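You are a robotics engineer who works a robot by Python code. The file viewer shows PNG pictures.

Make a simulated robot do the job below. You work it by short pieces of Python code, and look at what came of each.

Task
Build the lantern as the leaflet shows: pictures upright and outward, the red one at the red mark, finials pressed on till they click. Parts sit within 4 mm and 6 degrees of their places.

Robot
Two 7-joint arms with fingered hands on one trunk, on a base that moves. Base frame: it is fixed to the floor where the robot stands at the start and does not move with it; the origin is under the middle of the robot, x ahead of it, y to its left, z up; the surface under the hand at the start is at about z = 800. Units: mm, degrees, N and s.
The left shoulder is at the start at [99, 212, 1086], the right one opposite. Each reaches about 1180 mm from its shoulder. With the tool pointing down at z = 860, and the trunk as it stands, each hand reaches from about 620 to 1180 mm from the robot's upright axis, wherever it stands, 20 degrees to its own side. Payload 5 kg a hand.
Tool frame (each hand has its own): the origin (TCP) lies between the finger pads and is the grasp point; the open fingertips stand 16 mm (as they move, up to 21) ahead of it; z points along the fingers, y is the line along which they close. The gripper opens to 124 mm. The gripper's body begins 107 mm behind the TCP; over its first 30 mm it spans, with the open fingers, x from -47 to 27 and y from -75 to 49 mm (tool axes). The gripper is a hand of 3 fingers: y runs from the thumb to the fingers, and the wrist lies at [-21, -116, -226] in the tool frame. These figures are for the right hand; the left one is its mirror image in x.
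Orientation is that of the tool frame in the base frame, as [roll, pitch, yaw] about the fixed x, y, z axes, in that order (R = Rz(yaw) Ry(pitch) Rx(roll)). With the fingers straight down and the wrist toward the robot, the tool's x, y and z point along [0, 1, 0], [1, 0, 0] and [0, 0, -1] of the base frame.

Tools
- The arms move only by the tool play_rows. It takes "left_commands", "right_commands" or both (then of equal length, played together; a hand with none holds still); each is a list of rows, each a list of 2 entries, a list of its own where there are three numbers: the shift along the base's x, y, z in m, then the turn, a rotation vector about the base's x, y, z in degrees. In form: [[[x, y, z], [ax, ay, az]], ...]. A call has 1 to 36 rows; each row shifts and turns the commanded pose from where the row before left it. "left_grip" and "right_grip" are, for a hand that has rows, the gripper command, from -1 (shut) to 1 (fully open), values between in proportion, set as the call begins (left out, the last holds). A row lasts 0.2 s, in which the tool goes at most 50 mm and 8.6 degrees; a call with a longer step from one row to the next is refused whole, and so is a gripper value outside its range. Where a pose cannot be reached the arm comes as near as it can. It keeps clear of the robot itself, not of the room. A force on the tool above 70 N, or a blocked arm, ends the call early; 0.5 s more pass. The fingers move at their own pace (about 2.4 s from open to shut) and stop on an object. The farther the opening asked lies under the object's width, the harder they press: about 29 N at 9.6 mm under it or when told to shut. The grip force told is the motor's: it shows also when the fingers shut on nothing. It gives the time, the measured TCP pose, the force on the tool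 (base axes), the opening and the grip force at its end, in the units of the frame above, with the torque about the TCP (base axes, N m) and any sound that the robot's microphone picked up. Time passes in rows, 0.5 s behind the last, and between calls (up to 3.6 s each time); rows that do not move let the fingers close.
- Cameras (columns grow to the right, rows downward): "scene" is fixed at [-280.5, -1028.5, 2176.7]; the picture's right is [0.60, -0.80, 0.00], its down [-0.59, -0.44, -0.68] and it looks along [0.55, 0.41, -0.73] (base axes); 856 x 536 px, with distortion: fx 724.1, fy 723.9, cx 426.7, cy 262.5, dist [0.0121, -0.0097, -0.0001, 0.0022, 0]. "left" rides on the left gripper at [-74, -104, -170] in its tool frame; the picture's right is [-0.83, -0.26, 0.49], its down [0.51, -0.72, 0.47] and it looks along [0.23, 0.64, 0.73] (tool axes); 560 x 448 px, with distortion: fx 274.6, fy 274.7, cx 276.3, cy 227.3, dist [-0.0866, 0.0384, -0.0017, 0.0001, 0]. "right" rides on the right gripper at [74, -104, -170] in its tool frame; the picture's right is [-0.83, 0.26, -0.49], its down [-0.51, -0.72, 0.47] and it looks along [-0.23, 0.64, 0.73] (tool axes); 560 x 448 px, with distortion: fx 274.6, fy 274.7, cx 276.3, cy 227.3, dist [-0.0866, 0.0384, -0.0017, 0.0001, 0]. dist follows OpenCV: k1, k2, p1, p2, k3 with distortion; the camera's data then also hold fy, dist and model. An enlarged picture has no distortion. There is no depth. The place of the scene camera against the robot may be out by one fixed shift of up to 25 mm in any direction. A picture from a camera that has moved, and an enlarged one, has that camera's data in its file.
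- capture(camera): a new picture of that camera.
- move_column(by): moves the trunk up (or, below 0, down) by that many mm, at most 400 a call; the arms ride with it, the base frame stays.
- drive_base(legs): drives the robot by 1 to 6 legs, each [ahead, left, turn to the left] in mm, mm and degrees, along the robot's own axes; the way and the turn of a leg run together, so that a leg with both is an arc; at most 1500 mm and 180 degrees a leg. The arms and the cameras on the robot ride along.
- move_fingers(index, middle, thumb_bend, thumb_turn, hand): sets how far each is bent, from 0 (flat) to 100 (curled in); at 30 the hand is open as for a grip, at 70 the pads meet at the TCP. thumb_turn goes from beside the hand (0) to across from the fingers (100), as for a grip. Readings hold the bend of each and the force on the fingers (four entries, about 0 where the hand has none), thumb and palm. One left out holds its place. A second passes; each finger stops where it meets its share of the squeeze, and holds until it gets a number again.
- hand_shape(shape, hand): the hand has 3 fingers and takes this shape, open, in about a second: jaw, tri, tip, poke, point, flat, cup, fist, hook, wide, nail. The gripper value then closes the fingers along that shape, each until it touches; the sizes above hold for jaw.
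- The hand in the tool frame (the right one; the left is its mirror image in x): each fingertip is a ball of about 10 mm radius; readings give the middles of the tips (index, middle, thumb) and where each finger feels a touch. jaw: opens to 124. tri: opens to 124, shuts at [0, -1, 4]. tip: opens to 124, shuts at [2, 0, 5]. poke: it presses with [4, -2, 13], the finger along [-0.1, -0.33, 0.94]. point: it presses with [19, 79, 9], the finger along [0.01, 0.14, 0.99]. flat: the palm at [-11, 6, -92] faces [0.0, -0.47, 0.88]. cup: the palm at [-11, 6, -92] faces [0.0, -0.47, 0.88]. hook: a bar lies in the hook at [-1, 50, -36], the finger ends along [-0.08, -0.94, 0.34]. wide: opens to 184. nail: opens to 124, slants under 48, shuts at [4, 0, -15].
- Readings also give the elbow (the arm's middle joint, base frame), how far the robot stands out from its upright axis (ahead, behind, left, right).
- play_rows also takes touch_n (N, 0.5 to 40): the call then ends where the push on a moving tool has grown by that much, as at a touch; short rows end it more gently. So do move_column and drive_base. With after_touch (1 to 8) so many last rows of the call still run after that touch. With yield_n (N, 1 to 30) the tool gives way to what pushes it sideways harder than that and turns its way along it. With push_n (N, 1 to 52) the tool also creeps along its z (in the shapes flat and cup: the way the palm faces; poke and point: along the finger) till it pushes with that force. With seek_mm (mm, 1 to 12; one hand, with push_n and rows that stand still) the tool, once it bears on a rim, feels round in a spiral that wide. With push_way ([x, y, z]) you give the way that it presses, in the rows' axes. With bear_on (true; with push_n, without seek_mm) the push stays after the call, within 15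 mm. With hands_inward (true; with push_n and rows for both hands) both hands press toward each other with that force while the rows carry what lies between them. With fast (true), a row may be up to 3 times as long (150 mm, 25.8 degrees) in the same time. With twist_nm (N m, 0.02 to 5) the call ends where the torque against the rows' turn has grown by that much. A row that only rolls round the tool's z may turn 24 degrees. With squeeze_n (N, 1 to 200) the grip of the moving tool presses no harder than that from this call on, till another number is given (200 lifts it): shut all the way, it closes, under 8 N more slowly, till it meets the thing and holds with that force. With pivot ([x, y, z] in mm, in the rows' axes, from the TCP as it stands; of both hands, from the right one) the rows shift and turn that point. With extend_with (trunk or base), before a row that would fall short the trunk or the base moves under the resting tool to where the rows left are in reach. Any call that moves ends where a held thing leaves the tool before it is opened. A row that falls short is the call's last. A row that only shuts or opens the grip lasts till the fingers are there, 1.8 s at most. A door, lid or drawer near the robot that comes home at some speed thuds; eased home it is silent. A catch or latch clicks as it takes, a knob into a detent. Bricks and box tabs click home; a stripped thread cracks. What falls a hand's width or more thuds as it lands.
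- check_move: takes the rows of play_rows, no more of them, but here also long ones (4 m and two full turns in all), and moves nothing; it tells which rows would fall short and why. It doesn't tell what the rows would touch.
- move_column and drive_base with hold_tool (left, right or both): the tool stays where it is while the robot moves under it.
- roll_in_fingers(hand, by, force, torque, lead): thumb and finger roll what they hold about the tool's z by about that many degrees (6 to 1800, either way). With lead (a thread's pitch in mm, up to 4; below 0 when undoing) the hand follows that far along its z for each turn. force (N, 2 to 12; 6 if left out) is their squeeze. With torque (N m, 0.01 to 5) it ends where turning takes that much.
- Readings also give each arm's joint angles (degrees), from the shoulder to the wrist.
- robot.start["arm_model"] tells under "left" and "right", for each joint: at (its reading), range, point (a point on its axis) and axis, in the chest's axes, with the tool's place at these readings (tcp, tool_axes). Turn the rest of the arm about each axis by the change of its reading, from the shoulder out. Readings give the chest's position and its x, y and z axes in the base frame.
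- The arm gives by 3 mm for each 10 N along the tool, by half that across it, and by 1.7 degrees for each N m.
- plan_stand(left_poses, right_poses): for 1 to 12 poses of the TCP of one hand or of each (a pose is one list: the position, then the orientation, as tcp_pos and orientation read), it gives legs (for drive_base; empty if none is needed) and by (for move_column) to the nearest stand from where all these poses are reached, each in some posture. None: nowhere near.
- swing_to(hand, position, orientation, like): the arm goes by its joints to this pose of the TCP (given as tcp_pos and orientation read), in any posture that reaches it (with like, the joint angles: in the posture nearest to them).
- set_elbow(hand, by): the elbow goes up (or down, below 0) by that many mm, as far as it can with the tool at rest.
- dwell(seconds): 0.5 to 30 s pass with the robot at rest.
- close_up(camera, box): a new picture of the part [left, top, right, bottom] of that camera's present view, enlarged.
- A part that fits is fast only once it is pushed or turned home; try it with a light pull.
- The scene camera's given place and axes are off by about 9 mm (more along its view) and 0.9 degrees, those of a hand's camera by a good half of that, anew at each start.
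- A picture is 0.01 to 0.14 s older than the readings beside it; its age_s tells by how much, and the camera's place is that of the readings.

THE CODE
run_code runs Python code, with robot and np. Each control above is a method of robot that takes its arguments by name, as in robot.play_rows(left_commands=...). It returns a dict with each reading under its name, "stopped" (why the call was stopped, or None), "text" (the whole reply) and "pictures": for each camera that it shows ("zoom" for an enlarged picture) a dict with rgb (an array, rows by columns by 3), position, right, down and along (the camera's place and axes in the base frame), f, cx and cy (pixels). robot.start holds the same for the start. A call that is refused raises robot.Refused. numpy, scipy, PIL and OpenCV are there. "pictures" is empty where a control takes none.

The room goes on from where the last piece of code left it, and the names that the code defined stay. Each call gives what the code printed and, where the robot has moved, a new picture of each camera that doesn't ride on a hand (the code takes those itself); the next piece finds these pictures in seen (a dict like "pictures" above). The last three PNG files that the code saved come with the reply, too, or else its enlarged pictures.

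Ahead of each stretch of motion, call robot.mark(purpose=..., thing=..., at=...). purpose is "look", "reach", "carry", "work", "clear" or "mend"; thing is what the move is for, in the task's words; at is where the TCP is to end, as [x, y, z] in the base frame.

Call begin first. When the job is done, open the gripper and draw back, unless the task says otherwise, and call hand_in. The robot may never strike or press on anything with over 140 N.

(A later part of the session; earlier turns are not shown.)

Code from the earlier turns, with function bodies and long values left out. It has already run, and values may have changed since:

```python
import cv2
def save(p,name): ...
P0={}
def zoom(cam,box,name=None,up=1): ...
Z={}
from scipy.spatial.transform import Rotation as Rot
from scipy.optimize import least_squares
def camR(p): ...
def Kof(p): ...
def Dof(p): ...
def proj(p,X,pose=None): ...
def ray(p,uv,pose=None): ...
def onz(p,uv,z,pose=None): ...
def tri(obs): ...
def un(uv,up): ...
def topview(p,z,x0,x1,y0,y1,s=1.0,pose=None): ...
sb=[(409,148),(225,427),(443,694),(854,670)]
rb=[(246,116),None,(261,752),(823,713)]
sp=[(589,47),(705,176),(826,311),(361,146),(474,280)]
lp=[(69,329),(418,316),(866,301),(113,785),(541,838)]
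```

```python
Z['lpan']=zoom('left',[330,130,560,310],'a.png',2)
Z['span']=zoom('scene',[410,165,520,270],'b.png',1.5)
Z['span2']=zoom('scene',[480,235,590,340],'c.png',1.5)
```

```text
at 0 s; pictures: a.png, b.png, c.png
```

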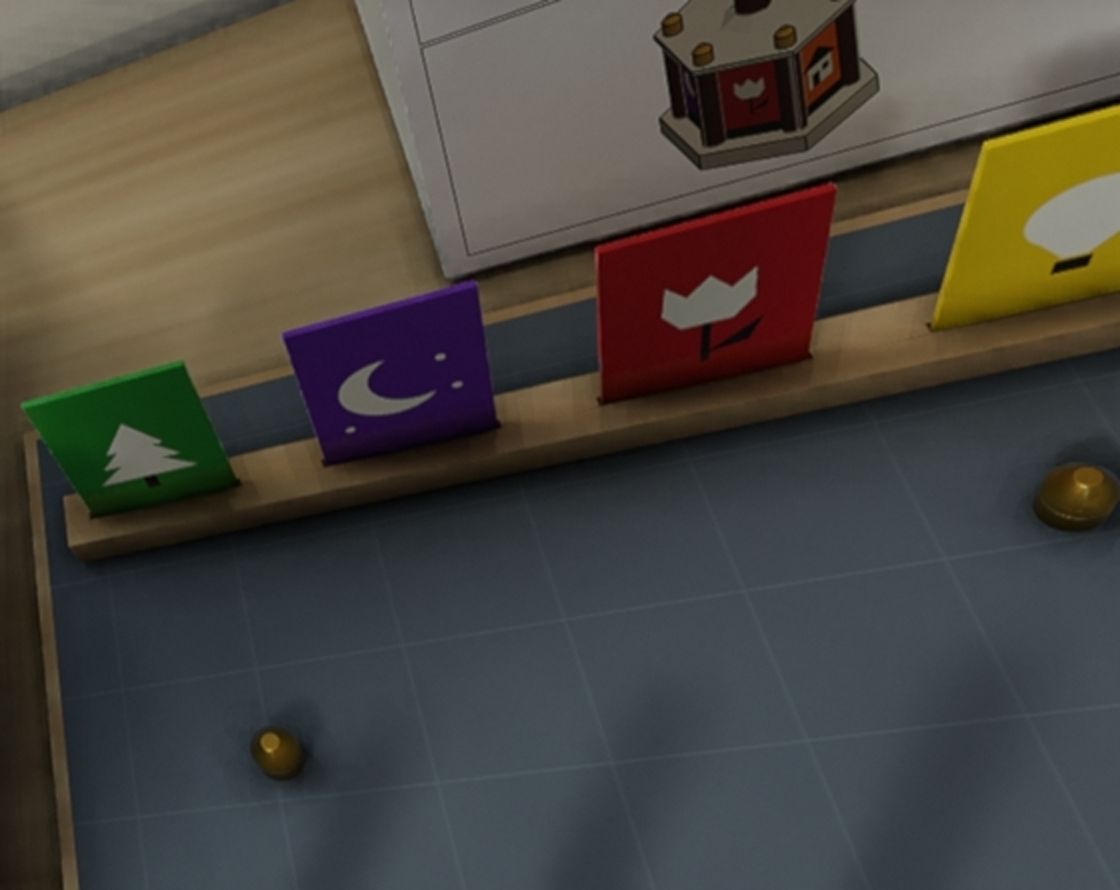

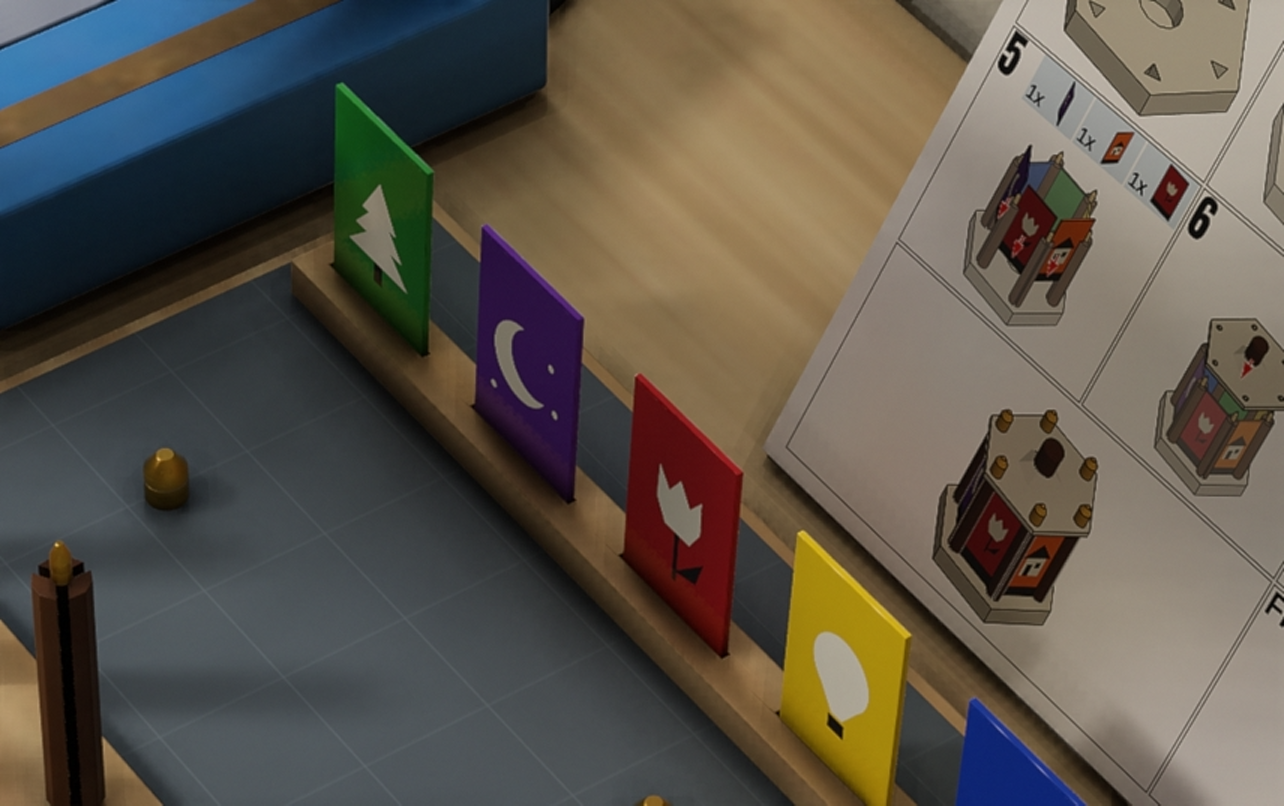

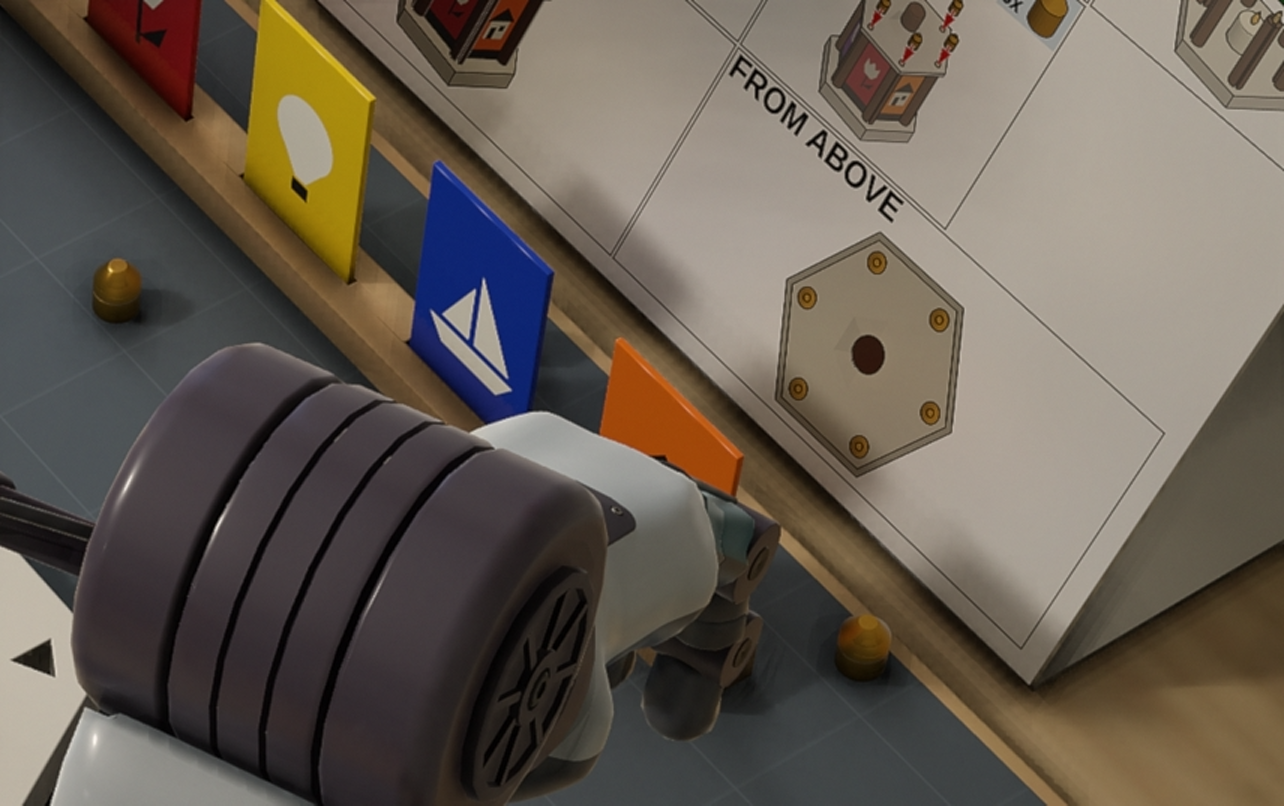

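```python
AM=robot.start['arm_model']
def rotm(a,deg):
    a=np.array(a,float);a/=np.linalg.norm(a); return Rot.from_rotvec(a*np.radians(deg)).as_matrix()
def _rod(a,t):
    K=np.array([[0,-a[2],a[1]],[a[2],0,-a[0]],[-a[1],a[0],0]]); return np.eye(3)+np.sin(t)*K+(1-np.cos(t))*K@K
AX={h:np.array(AM[h]['axis'])/np.linalg.norm(AM[h]['axis'],axis=1,keepdims=True) for h in AM}
PT={h:np.array(AM[h]['point']) for h in AM}
def fk(h,q,chest):
    R,t=chest; R=R.copy(); t=t.copy(); pts=[];axs=[]
    for i in range(7):
        pts.append(R@PT[h][i]+t); axs.append(R@AX[h][i])
        Ri=_rod(AX[h][i],np.radians(q[i]-AM[h]['at'][i]))
        t=t+R@(PT[h][i]-Ri@PT[h][i]); R=R@Ri
    return R@np.array(AM[h]['tcp'])+t, R@np.array(AM[h]['tool_axes']).T, np.array(pts), np.array(axs)
def chest_of(r): return np.array(r['chest axes']).T, np.array(r['chest position'],float)
S=robot.start
CH0=chest_of(S)
for h in AM: 
    p,R,pts,_=fk(h,S[h+'_joint angles'],CH0); print(p,R.round(2).tolist(),pts[[1,3,5]])
def Rdown(th):  # tool y heading th (deg), fingers down
    return Rot.from_euler('xyz',[180,0,th+90],degrees=True).as_matrix()
def ik(h,p,R,q0,chest,it=60,w=0.0):
    q=np.array(q0,float); rg=np.array(AM[h]['range'],float)
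    for k in range(it):
        p1,R1,pts,axs=fk(h,q,chest)
        e=np.r_[p-p1,300*Rot.from_matrix(R@R1.T).as_rotvec()]
        if np.linalg.norm(e)<0.05: break
        J=np.r_[np.cross(axs,p1-pts).T,300*axs.T]
        act=np.ones(7,bool)
        for _ in range(3):
            Ja=J*act; dq=np.degrees(Ja.T@np.linalg.solve(Ja@Ja.T+100*np.eye(6),e))
            bad=((q<=rg[:,0]+1e-6)&(dq<0))|((q>=rg[:,1]-1e-6)&(dq>0))
            if not (bad&act).any(): break
            act&=~bad
        dq*=min(1,15/np.abs(dq).max()); q=np.clip(q+dq,rg[:,0],rg[:,1])
    return q,np.linalg.norm(e)
def ori(R): return Rot.from_matrix(R).as_euler('xyz',degrees=True).tolist()
def pose(p,th): return list(map(float,p))+ori(Rdown(th))
T=-20
for h,poses in [('right',[pose([581,-366,900],T+a) for a in (0,60,120)]),('right',[pose([640,-350,900],T+180)]),('left',[pose([640,-350,900],T+180)]),('left',[pose([620,-300,900],T-120),pose([810,-460,900],T)]),('right',[pose([640,-350,900],T+180),pose([915,-100,900],T)])]:
    r=robot.plan_stand(**{h+'_poses':poses}); print(h,r['text'])
print(onz(Z['all'],[[0,0]],0))
sc=S['pictures']['scene']
print('stool',onz(sc,[[275,255],[300,285],[290,238]],620),onz(sc,[[275,340],[335,378]],0))
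print('table2',onz(sc,[[705,370],[460,536]],800),'table',onz(sc,[[490,500],[710,352],[105,0]],800))
```

```text
[ 731.98  -49.83 1103.6 ] [[0.0, 1.0, -0.0], [1.0, -0.0, 0.0], [0.0, -0.0, -1.0]] [[  98.85  212.3  1085.9 ]
 [ 563.23  332.36 1078.03]
 [ 616.5   -28.61 1329.26]]
[ 452.31 -656.96 1096.68] [[-0.0, 1.0, -0.0], [1.0, 0.0, 0.0], [0.0, -0.0, -1.0]] [[  98.85 -211.1  1085.9 ]
 [  82.76 -673.61  959.37]
 [ 336.82 -678.67 1322.29]]
right legs: []
by: 0.0
right legs: []
by: 0.0
left legs: [[150.0, -75.0, 0.0]]
by: 0.0
left legs: [[75.0, -150.0, 0.0]]
by: 0.0
right legs: []
by: -100.0
[[1181.04 1256.46    0.  ]]
stool [[634.92 212.22 620.  ]
 [592.91  71.14 620.  ]
 [712.96 226.17 620.  ]] [[685.96 395.64   0.  ]
 [693.1  103.7    0.  ]]
table2 [[ 854.14 -972.42  800.  ]
 [ 208.08 -744.34  800.  ]] table [[ 302.98 -750.95  800.  ]
 [ 909.05 -962.29  800.  ]
 [1116.43 1576.87  800.  ]]
at 0 s; pictures: scene
```

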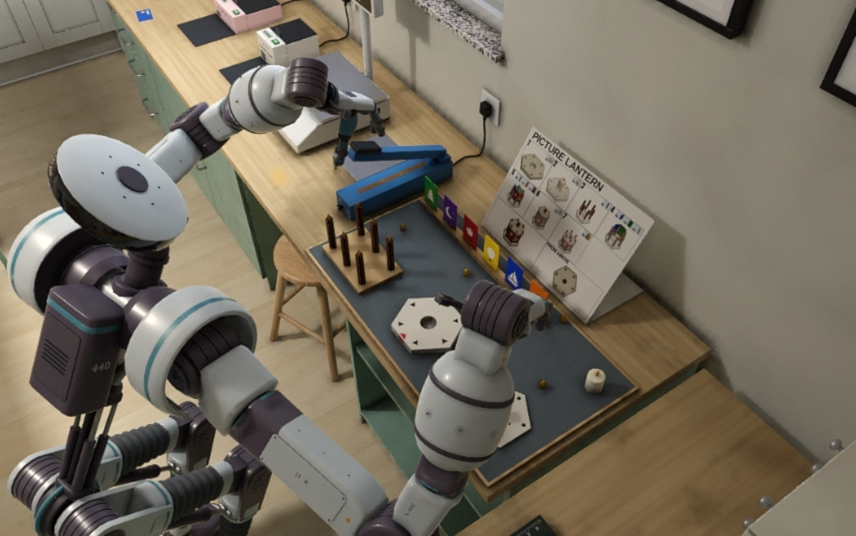

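```python
def track(h,q,p0,th0,p1,th1,chest,n=None):
    p0=np.array(p0,float);p1=np.array(p1,float)
    n=n or int(max(np.linalg.norm(p1-p0)/30,abs(th1-th0)/5,1))
    worst=0
    for s in np.linspace(0,1,n+1)[1:]:
        q,e=ik(h,p0+(p1-p0)*s,Rdown(th0+(th1-th0)*s),q,chest); worst=max(worst,e)
    return q,worst
def yawrange(h,p,chest):
    q=np.array(S[h+'_joint angles']); p0=fk(h,q,chest)[0]
    q,e=track(h,q,p0,0,p,T,chest)
    out=[]
    for sg in(-1,1):
        qq=q.copy(); a=0
        while abs(a)<300:
            q2,e=ik(h,np.array(p,float),Rdown(T+a+sg*5),qq,chest)
            if e>1: break
            qq=q2;a+=sg*5
        out.append((a,qq.round(0).tolist()))
    return out
for h in('right','left'):
    for nm,p in [('lantern',[581,-366,905]),('lantern hi',[640,-385,1010]),('post',[630,-32,900]),('green',[915,-100,890]),('blue',[810,-460,890]),('candle',[660,-770,840])]:
        print(h,nm,yawrange(h,p,CH0))
```

```text
right lantern [(-110, [2.0, 147.0, 18.0, 117.0, 120.0, -85.0, 172.0]), (245, [-22.0, 124.0, 55.0, 115.0, 108.0, -113.0, -172.0])]
right lantern hi [(-120, [2.0, 143.0, 27.0, 101.0, 125.0, -103.0, 172.0]), (225, [-10.0, 133.0, 46.0, 97.0, 124.0, -115.0, -168.0])]
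right post [(-5, [-40.0, 147.0, 81.0, 128.0, 66.0, -100.0, 118.0]), (175, [-49.0, 147.0, 88.0, 97.0, 131.0, -91.0, -91.0])]
right green [(0, [-58.0, 147.0, 100.0, 89.0, 50.0, -88.0, 76.0]), (0, [-58.0, 147.0, 100.0, 89.0, 50.0, -88.0, 76.0])]
right blue [(-140, [-30.0, 147.0, 41.0, 59.0, 121.0, -109.0, 171.0]), (200, [-36.0, 144.0, 52.0, 52.0, 124.0, -115.0, -171.0])]
right candle [(-190, [-33.0, 137.0, -3.0, 34.0, 163.0, -108.0, 172.0]), (160, [140.0, 53.0, -141.0, 31.0, 135.0, -115.0, -170.0])]
left lantern [(-175, [125.0, -23.0, -80.0, 51.0, 116.0, -115.0, -112.0]), (75, [139.0, -23.0, -96.0, 75.0, 86.0, -115.0, 149.0])]
left lantern hi [(-140, [129.0, -23.0, -67.0, 41.0, 113.0, -108.0, -86.0]), (60, [143.0, -22.0, -88.0, 68.0, 76.0, -115.0, 124.0])]
left post [(-235, [142.0, 12.0, -103.0, 99.0, 110.0, -115.0, -170.0]), (125, [169.0, -3.0, -135.0, 99.0, 134.0, -86.0, 172.0])]
left green [(-100, [123.0, -7.0, -56.0, 17.0, 94.0, -101.0, -93.0]), (120, [130.0, -22.0, -104.0, 13.0, 77.0, -115.0, 128.0])]
left blue [(-60, [123.0, -23.0, -73.0, 33.0, 90.0, -64.0, -29.0]), (5, [123.0, -23.0, -79.0, 49.0, 48.0, -76.0, 57.0])]
left candle [(0, [118.0, -23.0, -82.0, 50.0, 41.0, -82.0, 88.0]), (0, [118.0, -23.0, -82.0, 50.0, 41.0, -82.0, 88.0])]
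at 0 s; pictures: none, as the robot has not moved
```

```python
r=robot.check_move(right_commands=[[[0.2,-0.11,-0.15],[0,0,-20]],[[0,0,-0.1],[0,0,0]]]); print(r)
L=[pose([630,-32,900],T),pose([915,-100,890],T),pose([810,-460,890],T),pose([810,-460,960],T),pose([630,-320,890],T-120),pose([630,-320,1010],T-120),pose([581,-440,1010],T-60),pose([581,-440,900],T)]
Rr=[pose([660,-770,840],T),pose([915,-100,890],T),pose([915,-100,960],T),pose([640,-385,1010],T+180),pose([640,-385,890],T+180),pose([470,-630,830],T),pose([809,-128,815],T),pose([581,-366,900],T)]
print(robot.plan_stand(left_poses=L,right_poses=Rr)['text'])
print(robot.plan_stand(left_poses=L)['text'])
print(robot.plan_stand(right_poses=Rr)['text'])
```

```text
{'stopped': None, 'text': 'every row is in reach\nright fingertips at the last pose, as now bent (base frame): [[722.0, -784.0, 844.0], [714.0, -808.0, 843.0], [585.0, -743.0, 846.0]]', 'every row is in reach': '', 'right fingertips at the last pose, as now bent (base frame)': [[722.0, -784.0, 844.0], [714.0, -808.0, 843.0], [585.0, -743.0, 846.0]], 'pictures': {}}
legs: [[75.0, -150.0, 0.0]]
by: 200.0
legs: [[75.0, -150.0, 0.0]]
by: 0.0
legs: []
by: 100.0
at 0 s; pictures: scene
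```

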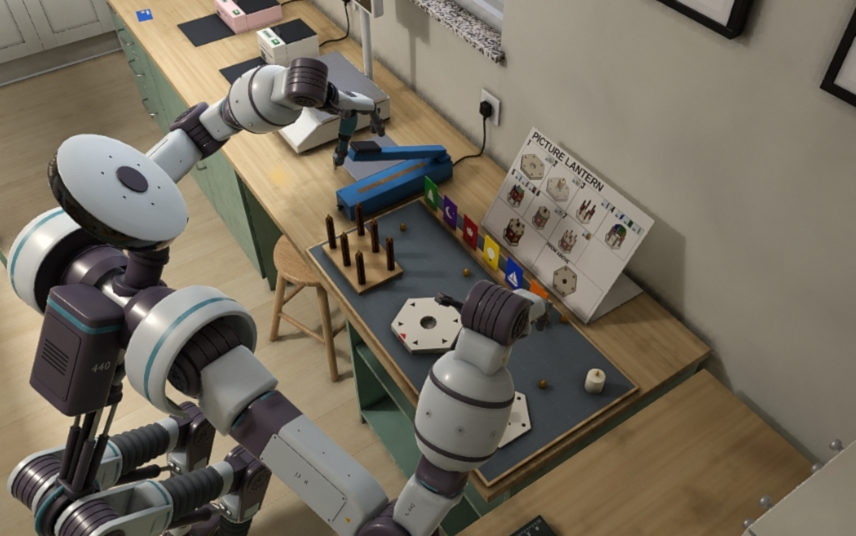

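```python
# ---- general bundle: parameters with priors, observations as closures
PAR={}; PRI={}
def par(n,v,s=None):
    PAR[n]=np.atleast_1d(np.array(v,float)); PRI[n]=(PAR[n].copy(), None if s is None else np.ones(len(PAR[n]))*s)
par('c_scene',np.zeros(6),np.array([.6,.6,.6,16,16,16]))
par('c_left',np.zeros(6),np.array([.35,.35,.35,3,3,3]))
par('c_right',np.zeros(6),np.array([.35,.35,.35,3,3,3]))
def cpose(p,P=None):
    P=P or PAR; c=P['c_'+p['cam']]
    if '_R' not in p: p['_R']=camR(p)
    R=p['_R']; t=np.array(p['position'],float)+R@c[3:]
    R=R@Rot.from_rotvec(np.radians(c[:3])).as_matrix()
    v=P.get('v_'+p.get('view',''))
    if v is not None: t=t+v[3:]; R=Rot.from_rotvec(np.radians(v[:3])).as_matrix()@R
    return R,t
for k,c in dict(posts='scene',base='scene',lposts='left',rbase='right',rroof='right',rpan='right',all='scene',lpan='left',span='scene',span2='scene').items(): Z[k]['cam']=c; Z[k]['view']=c+'0'
for c in P0: P0[c]['cam']=c; P0[c]['view']=c+'0'
def e2(a): a=np.radians(a); return np.array([np.cos(a),np.sin(a),0.])
ez=np.array([0,0,1.])
par('base',[581,-366,822,-20]); par('bdim',[95,72,10,20])  # R, socket R, tri R, thickness
def bcorner(P,k,low=0): b=P['base'];return b[:3]+P['bdim'][0]*e2(b[3]+30+60*k)-low*ez*P['bdim'][3]
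def bsock(P,k): b=P['base'];return b[:3]+P['bdim'][1]*e2(b[3]+30+60*k)
def btri(P,k,j): return bsock(P,k)+P['bdim'][2]*e2(P['base'][3]+210+60*k+120*j)
OBS=[]
def ob(p,uv,up,fn,sig=0.7): OBS.append((p,un(uv,up),fn,sig))
def solve(free=None,verbose=True):
    names=[n for n in PAR if free is None or n in free]; ix=np.cumsum([0]+[len(PAR[n]) for n in names])
    def unpack(x):
        P=dict(PAR)
        for i,n in enumerate(names): P[n]=x[ix[i]:ix[i+1]]
        return P
    def f(x):
        P=unpack(x); res=[]; cp={}
        for p,uv,fn,sig in OBS:
            if id(p) not in cp: cp[id(p)]=cpose(p,P)
            res.append((proj(p,fn(P),cp[id(p)])-uv).ravel()/sig)
        for fn in EXTRA: res.append(np.atleast_1d(fn(P)))
        for n in names:
            if PRI[n][1] is not None: res.append((P[n]-PRI[n][0])/PRI[n][1])
        return np.concatenate(res)
    s=least_squares(f,np.concatenate([PAR[n] for n in names]),loss='soft_l1',f_scale=2,x_scale='jac',max_nfev=60)
    PAR.update(unpack(s.x))
    sd=np.sqrt(np.diag(np.linalg.pinv(s.jac.T@s.jac)))
    if verbose:
        print('rms',np.sqrt(np.mean(s.fun**2)),len(s.fun))
        for i,n in enumerate(names): print(n,PAR[n],'+-',sd[ix[i]:ix[i+1]])
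    return s
EXTRA=[]
def addbase(p,up,corners,lows,socks):
    for k,uv in corners.items(): ob(p,uv,up,lambda P,k=k:bcorner(P,k))
    for k,uv in lows.items(): ob(p,uv,up,lambda P,k=k:bcorner(P,k,1),1.5)
    for k,uvs in socks.items():
        X=onz(p,un(uvs,up),PAR['base'][2],cpose(p)); X=X-X.mean(0)
        for uv,x in zip(uvs,X):
            j=int(np.argmax([x@e2(PAR['base'][3]+210+60*k+120*j) for j in range(3)]))
            ob(p,uv,up,lambda P,k=k,j=j:btri(P,k,j))
addbase(Z['base'],1.5,{1:(409,148),2:(225,427),3:(443,694),4:(854,670)},{3:(444,747),2:(228,478)},
 {1:[(423,211),(480,183),(482,235)],2:[(303,392),(364,416),(306,446)],3:[(449,620),(510,589),(511,646)],4:[(771,574),(834,599),(777,631)],5:[(884,386),(940,357),(945,410)]})
addbase(Z['rbase'],2,{1:(246,116),3:(261,752),4:(823,713),5:(1003,419),0:(748,152)},{3:(280,797),4:(819,756)},
 {1:[(262,186),(344,163),(347,220)],2:[(63,378),(160,411),(62,445)],3:[(273,661),(364,623),(367,692)],4:[(721,609),(798,636),(728,672)],5:[(852,417),(914,390),(922,444)],0:[(671,184),(743,214),(678,238)]})
# roof
par('roof',[470,-630,810,-20]); par('rdim',[86,])
def rcorner(P,k): b=P['roof'];return b[:3]+P['rdim'][0]*e2(b[3]+60*k)
def rhole(P,k): b=P['roof'];return b[:3]+P['bdim'][1]*e2(b[3]+60*k)
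for k,uv in enumerate([(572,320),(325,243),(86,431),(131,746),(444,801),(638,568)]): ob(Z['rroof'],uv,2,lambda P,k=k:rcorner(P,k))
for k,uv in enumerate([(537,352),(335,292),(147,445),(186,692),(430,740),(589,556)]): ob(Z['rroof'],uv,2,lambda P,k=k:rhole(P,k))
# panels: front top corners; 0 green,1 purple,2 red,3 yellow,4 blue,5 orange
par('rack',[915,-100,895,-20,96,62,820])  # first centre (front face), top z, heading, pitch, width, rack top z
def pcorner(P,k,s,low=0):
    r=P['rack']; X=r[:3]+e2(r[3]+90)*(-k*r[4]+s*r[5]/2)
    if low: X[2]=r[6]
    return X
for p,up,d in [(Z['span'],1.5,{(0,1):(335,86),(0,-1):(427,172),(1,1):(482,228),(1,-1):(578,322),(2,1):(635,377),(2,-1):(736,475),(3,1):(798,534),(3,-1):(905,639)}),
  (Z['span2'],1.5,{(3,-1):(369,101),(4,1):(434,163),(4,-1):(549,275),(5,1):(616,341),(5,-1):(738,460)}),
  (Z['lpan'],2,{(0,1):(26,408),(0,-1):(185,366),(1,1):(285,337),(1,-1):(476,287),(2,1):(597,253),(2,-1):(836,188),(3,1):(985,147)}),
  (Z['rpan'],2,{(1,1):(279,43),(1,-1):(364,133),(2,1):(415,186),(2,-1):(500,274),(3,1):(551,326),(3,-1):(636,415),(4,1):(686,467),(4,-1):(770,556),(5,1):(821,608),(5,-1):(906,696)})]:
    for (k,s),uv in d.items(): ob(p,uv,up,lambda P,k=k,s=s:pcorner(P,k,s),1.5)
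for p,up,d in [(Z['span'],1.5,{(0,1):(334,264),(0,-1):(423,353),(1,1):(475,405),(1,-1):(568,500),(2,1):(624,554),(2,-1):(722,655),(3,1):(780,712)}),
  (Z['lpan'],2,{(0,1):(92,515),(0,-1):(237,485),(1,1):(327,463),(1,-1):(496,426),(2,1):(603,402),(2,-1):(810,357),(3,1):(935,329)})]:
    for (k,s),uv in d.items(): ob(p,uv,up,lambda P,k=k,s=s:pcorner(P,k,s,1),1.5)
# posts tips
par('hold',[715,-59,923,-20,77,88])
def ptip(P,k): h=P['hold']; return h[:3]-e2(h[3]+90)*h[4]*(k%3)-e2(h[3])*h[5]*(k//3)
for k,uv in enumerate([(589,49),(705,178),(826,313),(361,148),(474,282),(593,423)]): ob(Z['posts'],uv,1.5,lambda P,k=k:ptip(P,k),1.5)
for k,uv in enumerate(lp): ob(Z['lposts'],uv,2,lambda P,k=k:ptip(P,k),1.5)
EXTRA.append(lambda P:(P['base'][2]-P['bdim'][3]-803)/4)
s=solve()
```

```text
rms 0.6009716707005684 245
c_scene [  0.05  -0.1    0.34 -15.25 -10.01  -0.89] +- [0.11 0.18 0.18 5.51 4.26 9.07]
c_left [ 0.44 -0.68 -0.12 -2.62 -0.12 -1.03] +- [0.25 0.27 0.2  3.01 2.47 2.49]
c_right [-0.31 -0.19  0.04 -0.23  3.59  4.57] +- [0.16 0.15 0.18 2.53 2.84 2.68]
base [ 572.62 -375.29  826.63  -19.78] +- [2.9  2.62 3.31 0.23]
bdim [88.47 66.38  8.82 19.69] +- [0.58 0.43 0.07 0.52]
roof [ 465.89 -632.18  812.71  -19.81] +- [3.01 2.87 3.57 0.25]
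rdim [82.66] +- [0.59]
rack [ 911.49 -133.85  906.56  -19.67   90.46   57.47  821.53] +- [4.05 3.55 3.04 0.24 0.59 0.49 3.47]
hold [710.41 -51.91 939.84 -19.78  75.04  85.73] +- [3.06 3.39 2.95 0.28 0.57 0.68]
at 0 s; pictures: none, as the robot has not moved
```

```python
def zoom(cam,box,name=None,up=1,view=None):
    r=robot.close_up(camera=cam, box=[float(b) for b in box]); p=r['pictures']['zoom']; p['cam']=cam; p['view']=view or (cam+str(VIEW))
    if name:
        im=p['rgb']
        if up!=1: im=cv2.resize(im,None,fx=up,fy=up,interpolation=cv2.INTER_CUBIC)
        save(im,name)
    return p
VIEW=0
T=-19.8
U=e2(T);V=e2(T+90)
def uv_(X): X=np.asarray(X); return np.stack([X@U,X@V,X[...,2]],-1)
Z['scand']=zoom('scene',[525,355,625,410],'a.png',1.5)
Z['cab']=zoom('scene',[480,340,856,536],'b.png',1.5)
sc['cam']='scene'
for z in (1000,1100,1200): print(z,uv_(onz(sc,[[745,536],[856,445]],z,cpose(sc))))
print('cab right cam',uv_(onz(P0['right'],[[434,345],[415,448]],803,cpose(P0['right']))))
print('table2',uv_(onz(sc,[[705,370],[460,536],[535,525]],800,cpose(sc))),'table',uv_(onz(sc,[[490,500],[710,352],[105,0]],800,cpose(sc))))
```

```text
1000 [[ 773.56 -932.3  1000.  ]
 [1070.74 -932.22 1000.  ]]
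1100 [[ 714.61 -942.12 1100.  ]
 [ 986.7  -942.05 1100.  ]]
1200 [[ 655.66 -951.95 1200.  ]
 [ 902.65 -951.89 1200.  ]]
cab right cam [[1067.41 -954.59  803.  ]
 [ 804.48 -952.76  803.  ]]
table2 [[1123.85 -608.14  800.  ]
 [ 436.94 -609.38  800.  ]
 [ 570.86 -672.87  800.  ]] table [[ 528.97 -583.69  800.  ]
 [1172.27 -580.1   800.  ]
 [ 516.56 1915.38  800.  ]]
at 0 s; pictures: a.png, b.png
```

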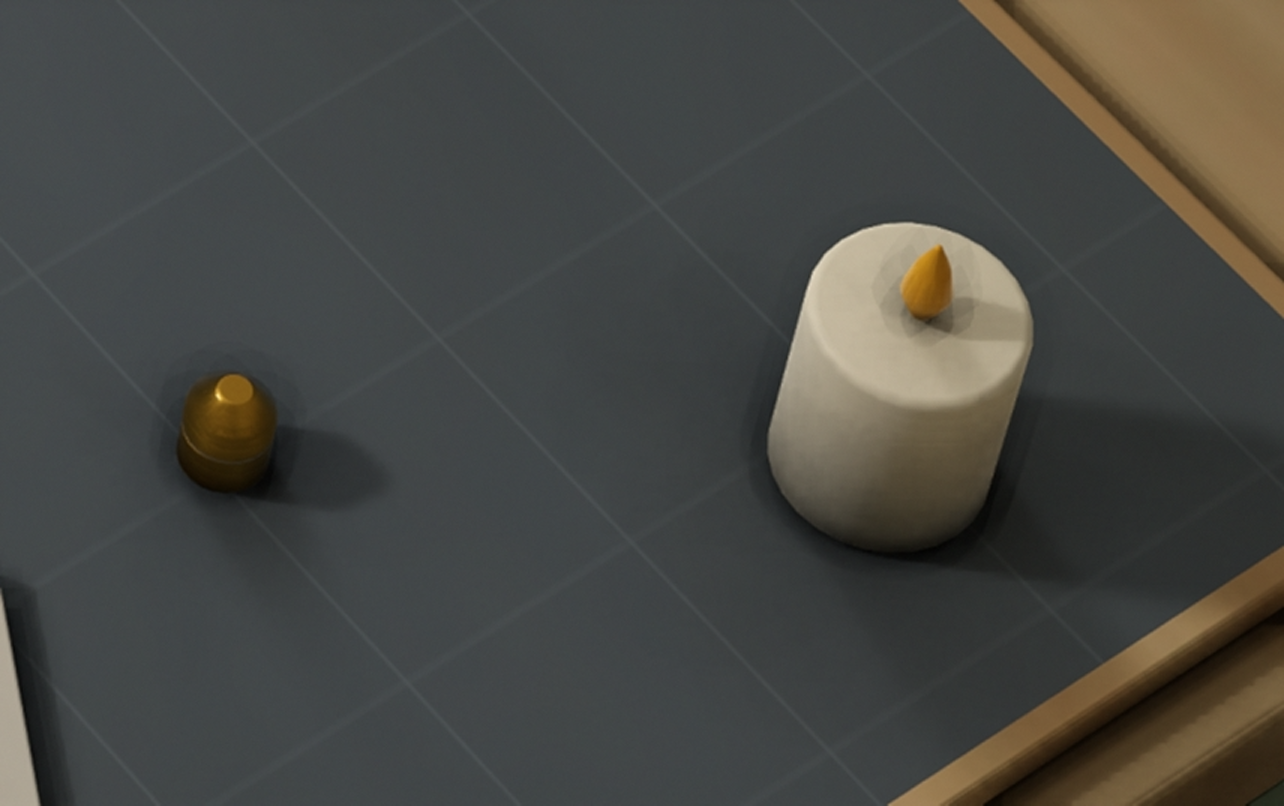

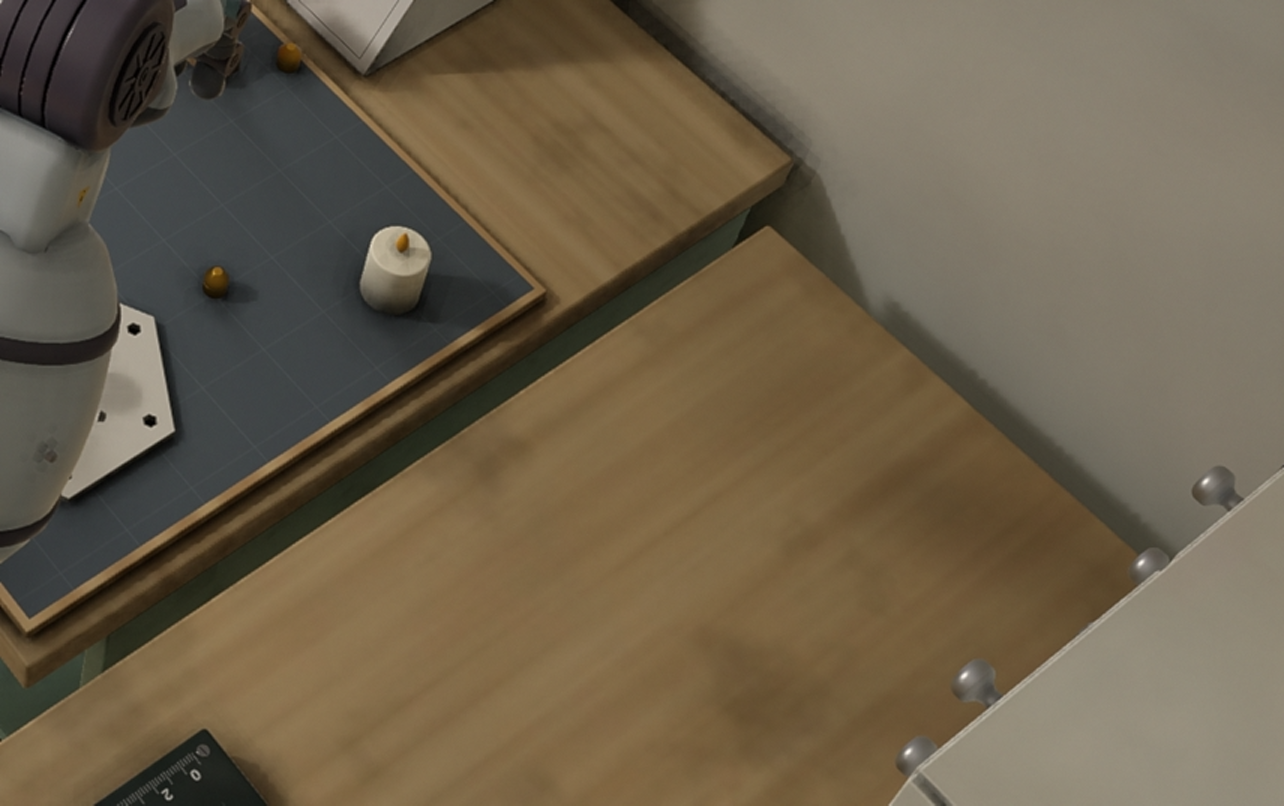

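```python
LAST=dict(S)
def show(r,h=None):
    global LAST
    LAST=r
    print('t',r['time'],'stopped',r['stopped'],{k:v for k,v in r.items() if k not in S and k!='pictures'})
    for hh in ([h] if h else ['left','right']):
        print(' ',hh,r[hh+'_tcp_pos'],r[hh+'_orientation'],'F',r[hh+'_wrist_force'],'T',r[hh+'_wrist_torque'],'w',r[hh+'_width'],'g',r[hh+'_gripper_force'])
        print('   q',r[hh+'_joint angles'],'elbow',r[hh+'_elbow'],'tips',r[hh+'_fingertips'],'ff',r[hh+'_finger forces'])
robot.mark(purpose='reach',thing='candle',at=[451,-658,1097])
r=robot.move_column(by=150,hold_tool='both'); show(r); print(r['chest position'],r['chest axes'],r['stands out'],r['trunk travel left (down, up)'])
```

```text
t 2.9 stopped None {}
  left [732.5, -49.3, 1103.2] [-180.0, 0.0, 90.1] F [0.0, 0.2, 0.1] T [-0.01, 0.01, 0.0] w 123.6 g 0.0
   q [105.5, 22.3, -62.7, 107.6, 47.3, -104.7, 68.2] elbow [526.5, 361.7, 1146.8] tips [[-9.3, 71.5, 3.8], [15.5, 72.0, 5.0], [0.0, -72.0, 2.0]] ff [0.1, 0.0, 0.1, 0.0, 0.1, 0.0]
  right [453.9, -659.3, 1097.2] [180.0, 0.1, 89.9] F [-0.7, -0.3, -0.2] T [-0.03, 0.01, 0.01] w 123.6 g 0.1
   q [14.4, 57.4, 58.5, 116.7, 73.3, -101.6, -1.8] elbow [38.2, -629.2, 1001.4] tips [[8.7, 70.6, 4.1], [-16.1, 71.8, 4.3], [0.1, -72.3, 2.0]] ff [0.0, 0.0, 0.0, 0.0, 0.0, 0.1]
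[55.4, 0.1, 1239.7] [[0.8831, 0.0, -0.4691], [0.0, 1.0, 0.0], [0.4691, 0.0, 0.8831]] [828.0, 262.0, 449.0, 750.0] [-425.0, 138.0]
at 3 s; pictures: scene
```

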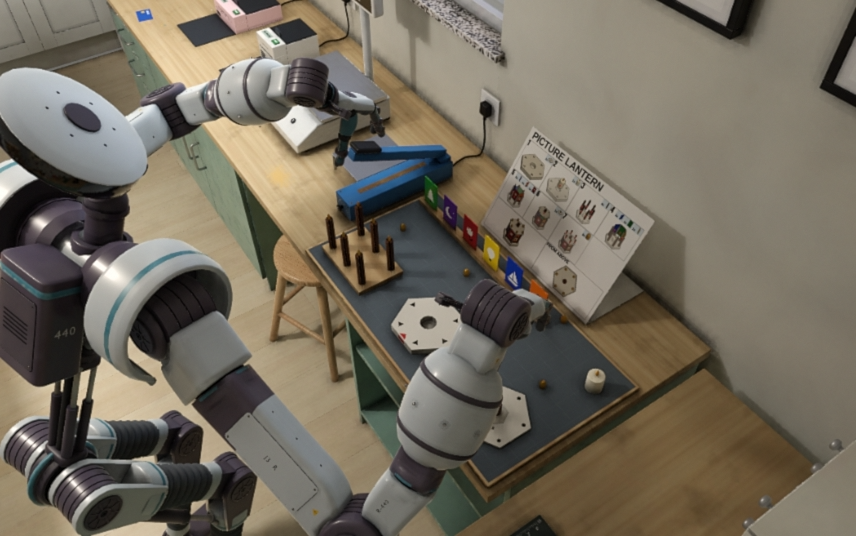

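```python
def chest_at(u,v,hd=T):
    Rz=rotm(ez,hd); return Rz@np.array(LAST['chest axes']).T, U*u+V*v+Rz@np.array([55.4,0,1239.7])
def ikbest(h,p,R,chest,qs):
    out=[]
    for q0 in qs:
        q,e=ik(h,np.array(p,float),R,q0,chest,it=100)
        if e<1: out.append(q)
    return out
rng=np.random.default_rng(0)
def margin(h,q): rg=np.array(AM[h]['range']); return np.minimum(q-rg[:,0],rg[:,1]-q).min()
def best(h,p,th,chest,n=25):
    qs=[np.array([rng.uniform(20,110),rng.uniform(0,70),rng.uniform(-90,90),rng.uniform(30,110),rng.uniform(0,140),rng.uniform(-110,-30),rng.uniform(-150,150)]) for _ in range(n)]
    o=[q for q in ikbest(h,p,Rdown(th),chest,qs) if q[1]<85 and q[5]<0]
    if not o: return None
    q=max(o,key=lambda q:margin(h,q)); return round(margin(h,q)),q.round().tolist(),uv_(fk(h,q,chest)[2][3]).round().tolist()
B=PAR['base'][:3].copy()
ch=chest_at(20,-110)
def W(u,v,z): return U*u+V*v+ez*z
for h,nm,p,a in [('left','post',W(600,40,905),0),('left','post',W(686,190,905),0),('left','sock',W(609,-192,905),0),('left','sock',W(609,-192,905),-60),('left','green',W(903,183,890),0),('left','green in',W(724,-159,905),-180),('left','green hi',W(724,-159,1010),-180),('right','green',W(903,183,890),0),('right','green in',W(724,-159,905),180),('right','green hi',W(724,-159,1010),180),('left','blue',W(903,-179,890),0),('left','blue hi',W(695,-109,1010),-120),('right','yel hi',W(695,-209,1010),120),('right','candle',W(885,-497,840),0),('right','roof',W(652,-437,840),0)]:
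    print(h,nm,a,best(h,p,T+a,ch))
```

```text
left post 0 (7, [80.0, 55.0, -63.0, 137.0, 36.0, -90.0, 71.0], [340.0, 474.0, 1055.0])
left post 0 (20, [79.0, 68.0, -59.0, 124.0, 46.0, -71.0, 56.0], [267.0, 534.0, 1115.0])
left sock 0 (20, [116.0, 24.0, -102.0, 124.0, 45.0, -89.0, 105.0], [544.0, 263.0, 1206.0])
left sock -60 (24, [89.0, 34.0, -70.0, 120.0, 57.0, -69.0, 21.0], [463.0, 339.0, 1037.0])
left green 0 (53, [96.0, 49.0, -71.0, 88.0, 52.0, -62.0, 42.0], [412.0, 440.0, 1114.0])
left green in -180 (6, [108.0, 12.0, -85.0, 68.0, 111.0, -109.0, -119.0], [562.0, 164.0, 1149.0])
code8:35: RuntimeWarning: divide by zero encountered in scalar divide
  dq*=min(1,15/np.abs(dq).max()); q=np.clip(q+dq,rg[:,0],rg[:,1])
left green hi -180 (12, [126.0, 12.0, -104.0, 69.0, 133.0, -103.0, -123.0], [565.0, 163.0, 1290.0])
right green 0 (14, [107.0, -9.0, -87.0, 54.0, 45.0, -72.0, 69.0], [552.0, -213.0, 1144.0])
right green in 180 (19, [123.0, 20.0, -112.0, 75.0, 129.0, -96.0, -131.0], [554.0, -450.0, 1260.0])
right green hi 180 (7, [122.0, 22.0, -96.0, 76.0, 125.0, -108.0, -122.0], [548.0, -470.0, 1258.0])
left blue 0 (41, [107.0, 18.0, -88.0, 80.0, 46.0, -71.0, 69.0], [551.0, 216.0, 1146.0])
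left blue hi -120 (33, [108.0, 33.0, -75.0, 92.0, 114.0, -82.0, -62.0], [509.0, 331.0, 1164.0])
right yel hi 120 (19, [95.0, 37.0, -56.0, 94.0, 107.0, -96.0, -64.0], [468.0, -588.0, 1094.0])
right candle 0 (58, [103.0, 57.0, -88.0, 86.0, 59.0, -48.0, 41.0], [376.0, -702.0, 1155.0])
right roof 0 (19, [36.0, 23.0, 6.0, 125.0, 23.0, -95.0, 8.0], [186.0, -510.0, 799.0])
at 3 s; pictures: none, as the robot has not moved
```

```python
d=rotm(ez,9.9)@(V*-110)
robot.mark(purpose='reach',thing='candle',at=[454,-659,1097])
r=robot.drive_base(legs=[[float(d[0]),float(d[1]),-19.7]],hold_tool='both'); show(r); print(r['robot x, y, heading'],r['chest position'],r['chest axes'],r['stands out'])
```

```text
t 12.6 stopped None {}
  left [733.0, -56.3, 1104.2] [179.9, 0.1, 89.5] F [-0.1, -0.3, 0.2] T [-0.02, 0.03, 0.01] w 123.6 g 0.1
   q [96.8, 58.8, -50.6, 118.7, 54.0, -100.6, 64.8] elbow [489.5, 350.5, 1154.7] tips [[-9.3, 71.5, 3.8], [15.5, 72.0, 5.0], [0.0, -72.0, 2.0]] ff [0.0, 0.1, 0.0, 0.0, 0.0, 0.0]
  right [448.8, -662.8, 1098.0] [-179.9, 0.0, 89.7] F [-0.1, 0.5, -0.6] T [0.0, 0.01, -0.01] w 123.7 g 0.0
   q [7.8, 114.0, 19.6, 119.9, 94.4, -42.3, 23.7] elbow [-95.2, -767.9, 1410.6] tips [[8.7, 70.6, 4.1], [-16.1, 71.8, 4.3], [0.1, -72.3, 2.0]] ff [0.0, 0.0, 0.1, 0.0, 0.0, 0.1]
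[-38.5, -101.6, -20.1] [15.4, -121.7, 1238.7] [[0.8295, -0.3046, -0.4681], [0.3446, 0.9387, -0.0001], [0.4395, -0.1612, 0.8837]] [795.0, 262.0, 700.0, 739.0]
at 13 s; pictures: scene
```

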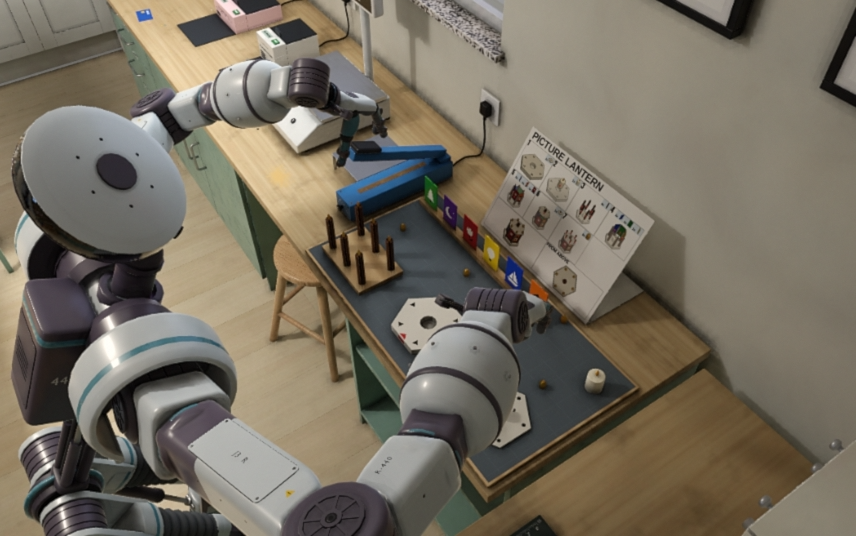

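```python
from scipy.ndimage import map_coordinates, gaussian_filter
VIEW=1
def cap(cam,name=None,up=1):
    p=robot.capture(camera=cam)['pictures'][cam]; p['cam']=cam; p['view']=cam+str(VIEW)
    if name: save(cv2.resize(p['rgb'],None,fx=up,fy=up,interpolation=cv2.INTER_CUBIC),name)
    return p
def tool(h,r=None):
    r=r or LAST; return Rot.from_euler('xyz',r[h+'_orientation'],degrees=True).as_matrix(), np.array(r[h+'_tcp_pos'],float)
def zoomat(cam,X,pad=8,name=None,up=1,full=None):
    full=full or cap(cam); uv=proj(full,np.array(X).reshape(-1,3),cpose(full))
    H,Wd=full['rgb'].shape[:2]
    lo=np.maximum(uv.min(0)-pad,0); hi=np.minimum(uv.max(0)+pad,[Wd,H])
    return zoom(cam,[lo[0],lo[1],hi[0],hi[1]],name,up)
def overlay(p,name,polys=(),pts=(),up=2,balls=(),pix=()):
    im=cv2.resize(p['rgb'],None,fx=up,fy=up,interpolation=cv2.INTER_CUBIC).copy(); cp=cpose(p)
    f=lambda uv:np.round(((uv+0.5)*up-0.5)*16).astype(np.int32)
    for X in polys: cv2.polylines(im,[f(proj(p,np.array(X),cp))],True,(0,255,0),1,cv2.LINE_AA,4)
    for X in pts: cv2.circle(im,tuple(map(int,f(proj(p,np.array(X),cp)))),40,(255,0,255),1,cv2.LINE_AA,4)
    for uv in pix: cv2.circle(im,tuple(map(int,f(np.array(uv)))),24,(255,0,0),-1,cv2.LINE_AA,4)
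    for c,rad in balls: cv2.polylines(im,[f(proj(p,ballrim(c,rad,cp[1]),cp))],True,(255,255,0),1,cv2.LINE_AA,4)
    if name: save(im,name)
    return im
def ballrim(c,rad,eye,n=40):
    d=c-eye; D=np.linalg.norm(d); d=d/D; a=np.cross(d,[0.3,0.5,0.8]);a/=np.linalg.norm(a);b=np.cross(d,a)
    t=np.linspace(0,2*np.pi,n,endpoint=False)[:,None]
    return c-d*rad**2/D+rad*np.sqrt(1-(rad/D)**2)*(a*np.cos(t)+b*np.sin(t))
def tips(h,r=None):
    r=r or LAST; R,t=tool(h,r); return np.array(r[h+'_fingertips'])@R.T+t
def basepolys(P=None):
    P=P or PAR; return [[bcorner(P,k) for k in range(6)]]+[[btri(P,k,j) for j in range(3)] for k in range(6)]
pb=zoomat('right',basepolys()[0]); overlay(pb,'a.png',basepolys())
tp=tips('right')
p1=zoomat('right',tp[:2],20); p2=zoomat('right',tp[2],25)
save(np.hstack([overlay(p,None,balls=[(c,10) for c in tp],up=1.4) for p in(p1,p2)]),'b.png')
tp=tips('left')
p3=zoomat('left',tp[:2],20); p4=zoomat('left',tp[2],25)
save(np.hstack([overlay(p,None,balls=[(c,10) for c in tp],up=1.4) for p in(p3,p4)]),'c.png')
TIP0={'right':(p1,p2,dict(LAST)),'left':(p3,p4,dict(LAST))}
```

```text
at 13 s; pictures: a.png, b.png, c.png
```

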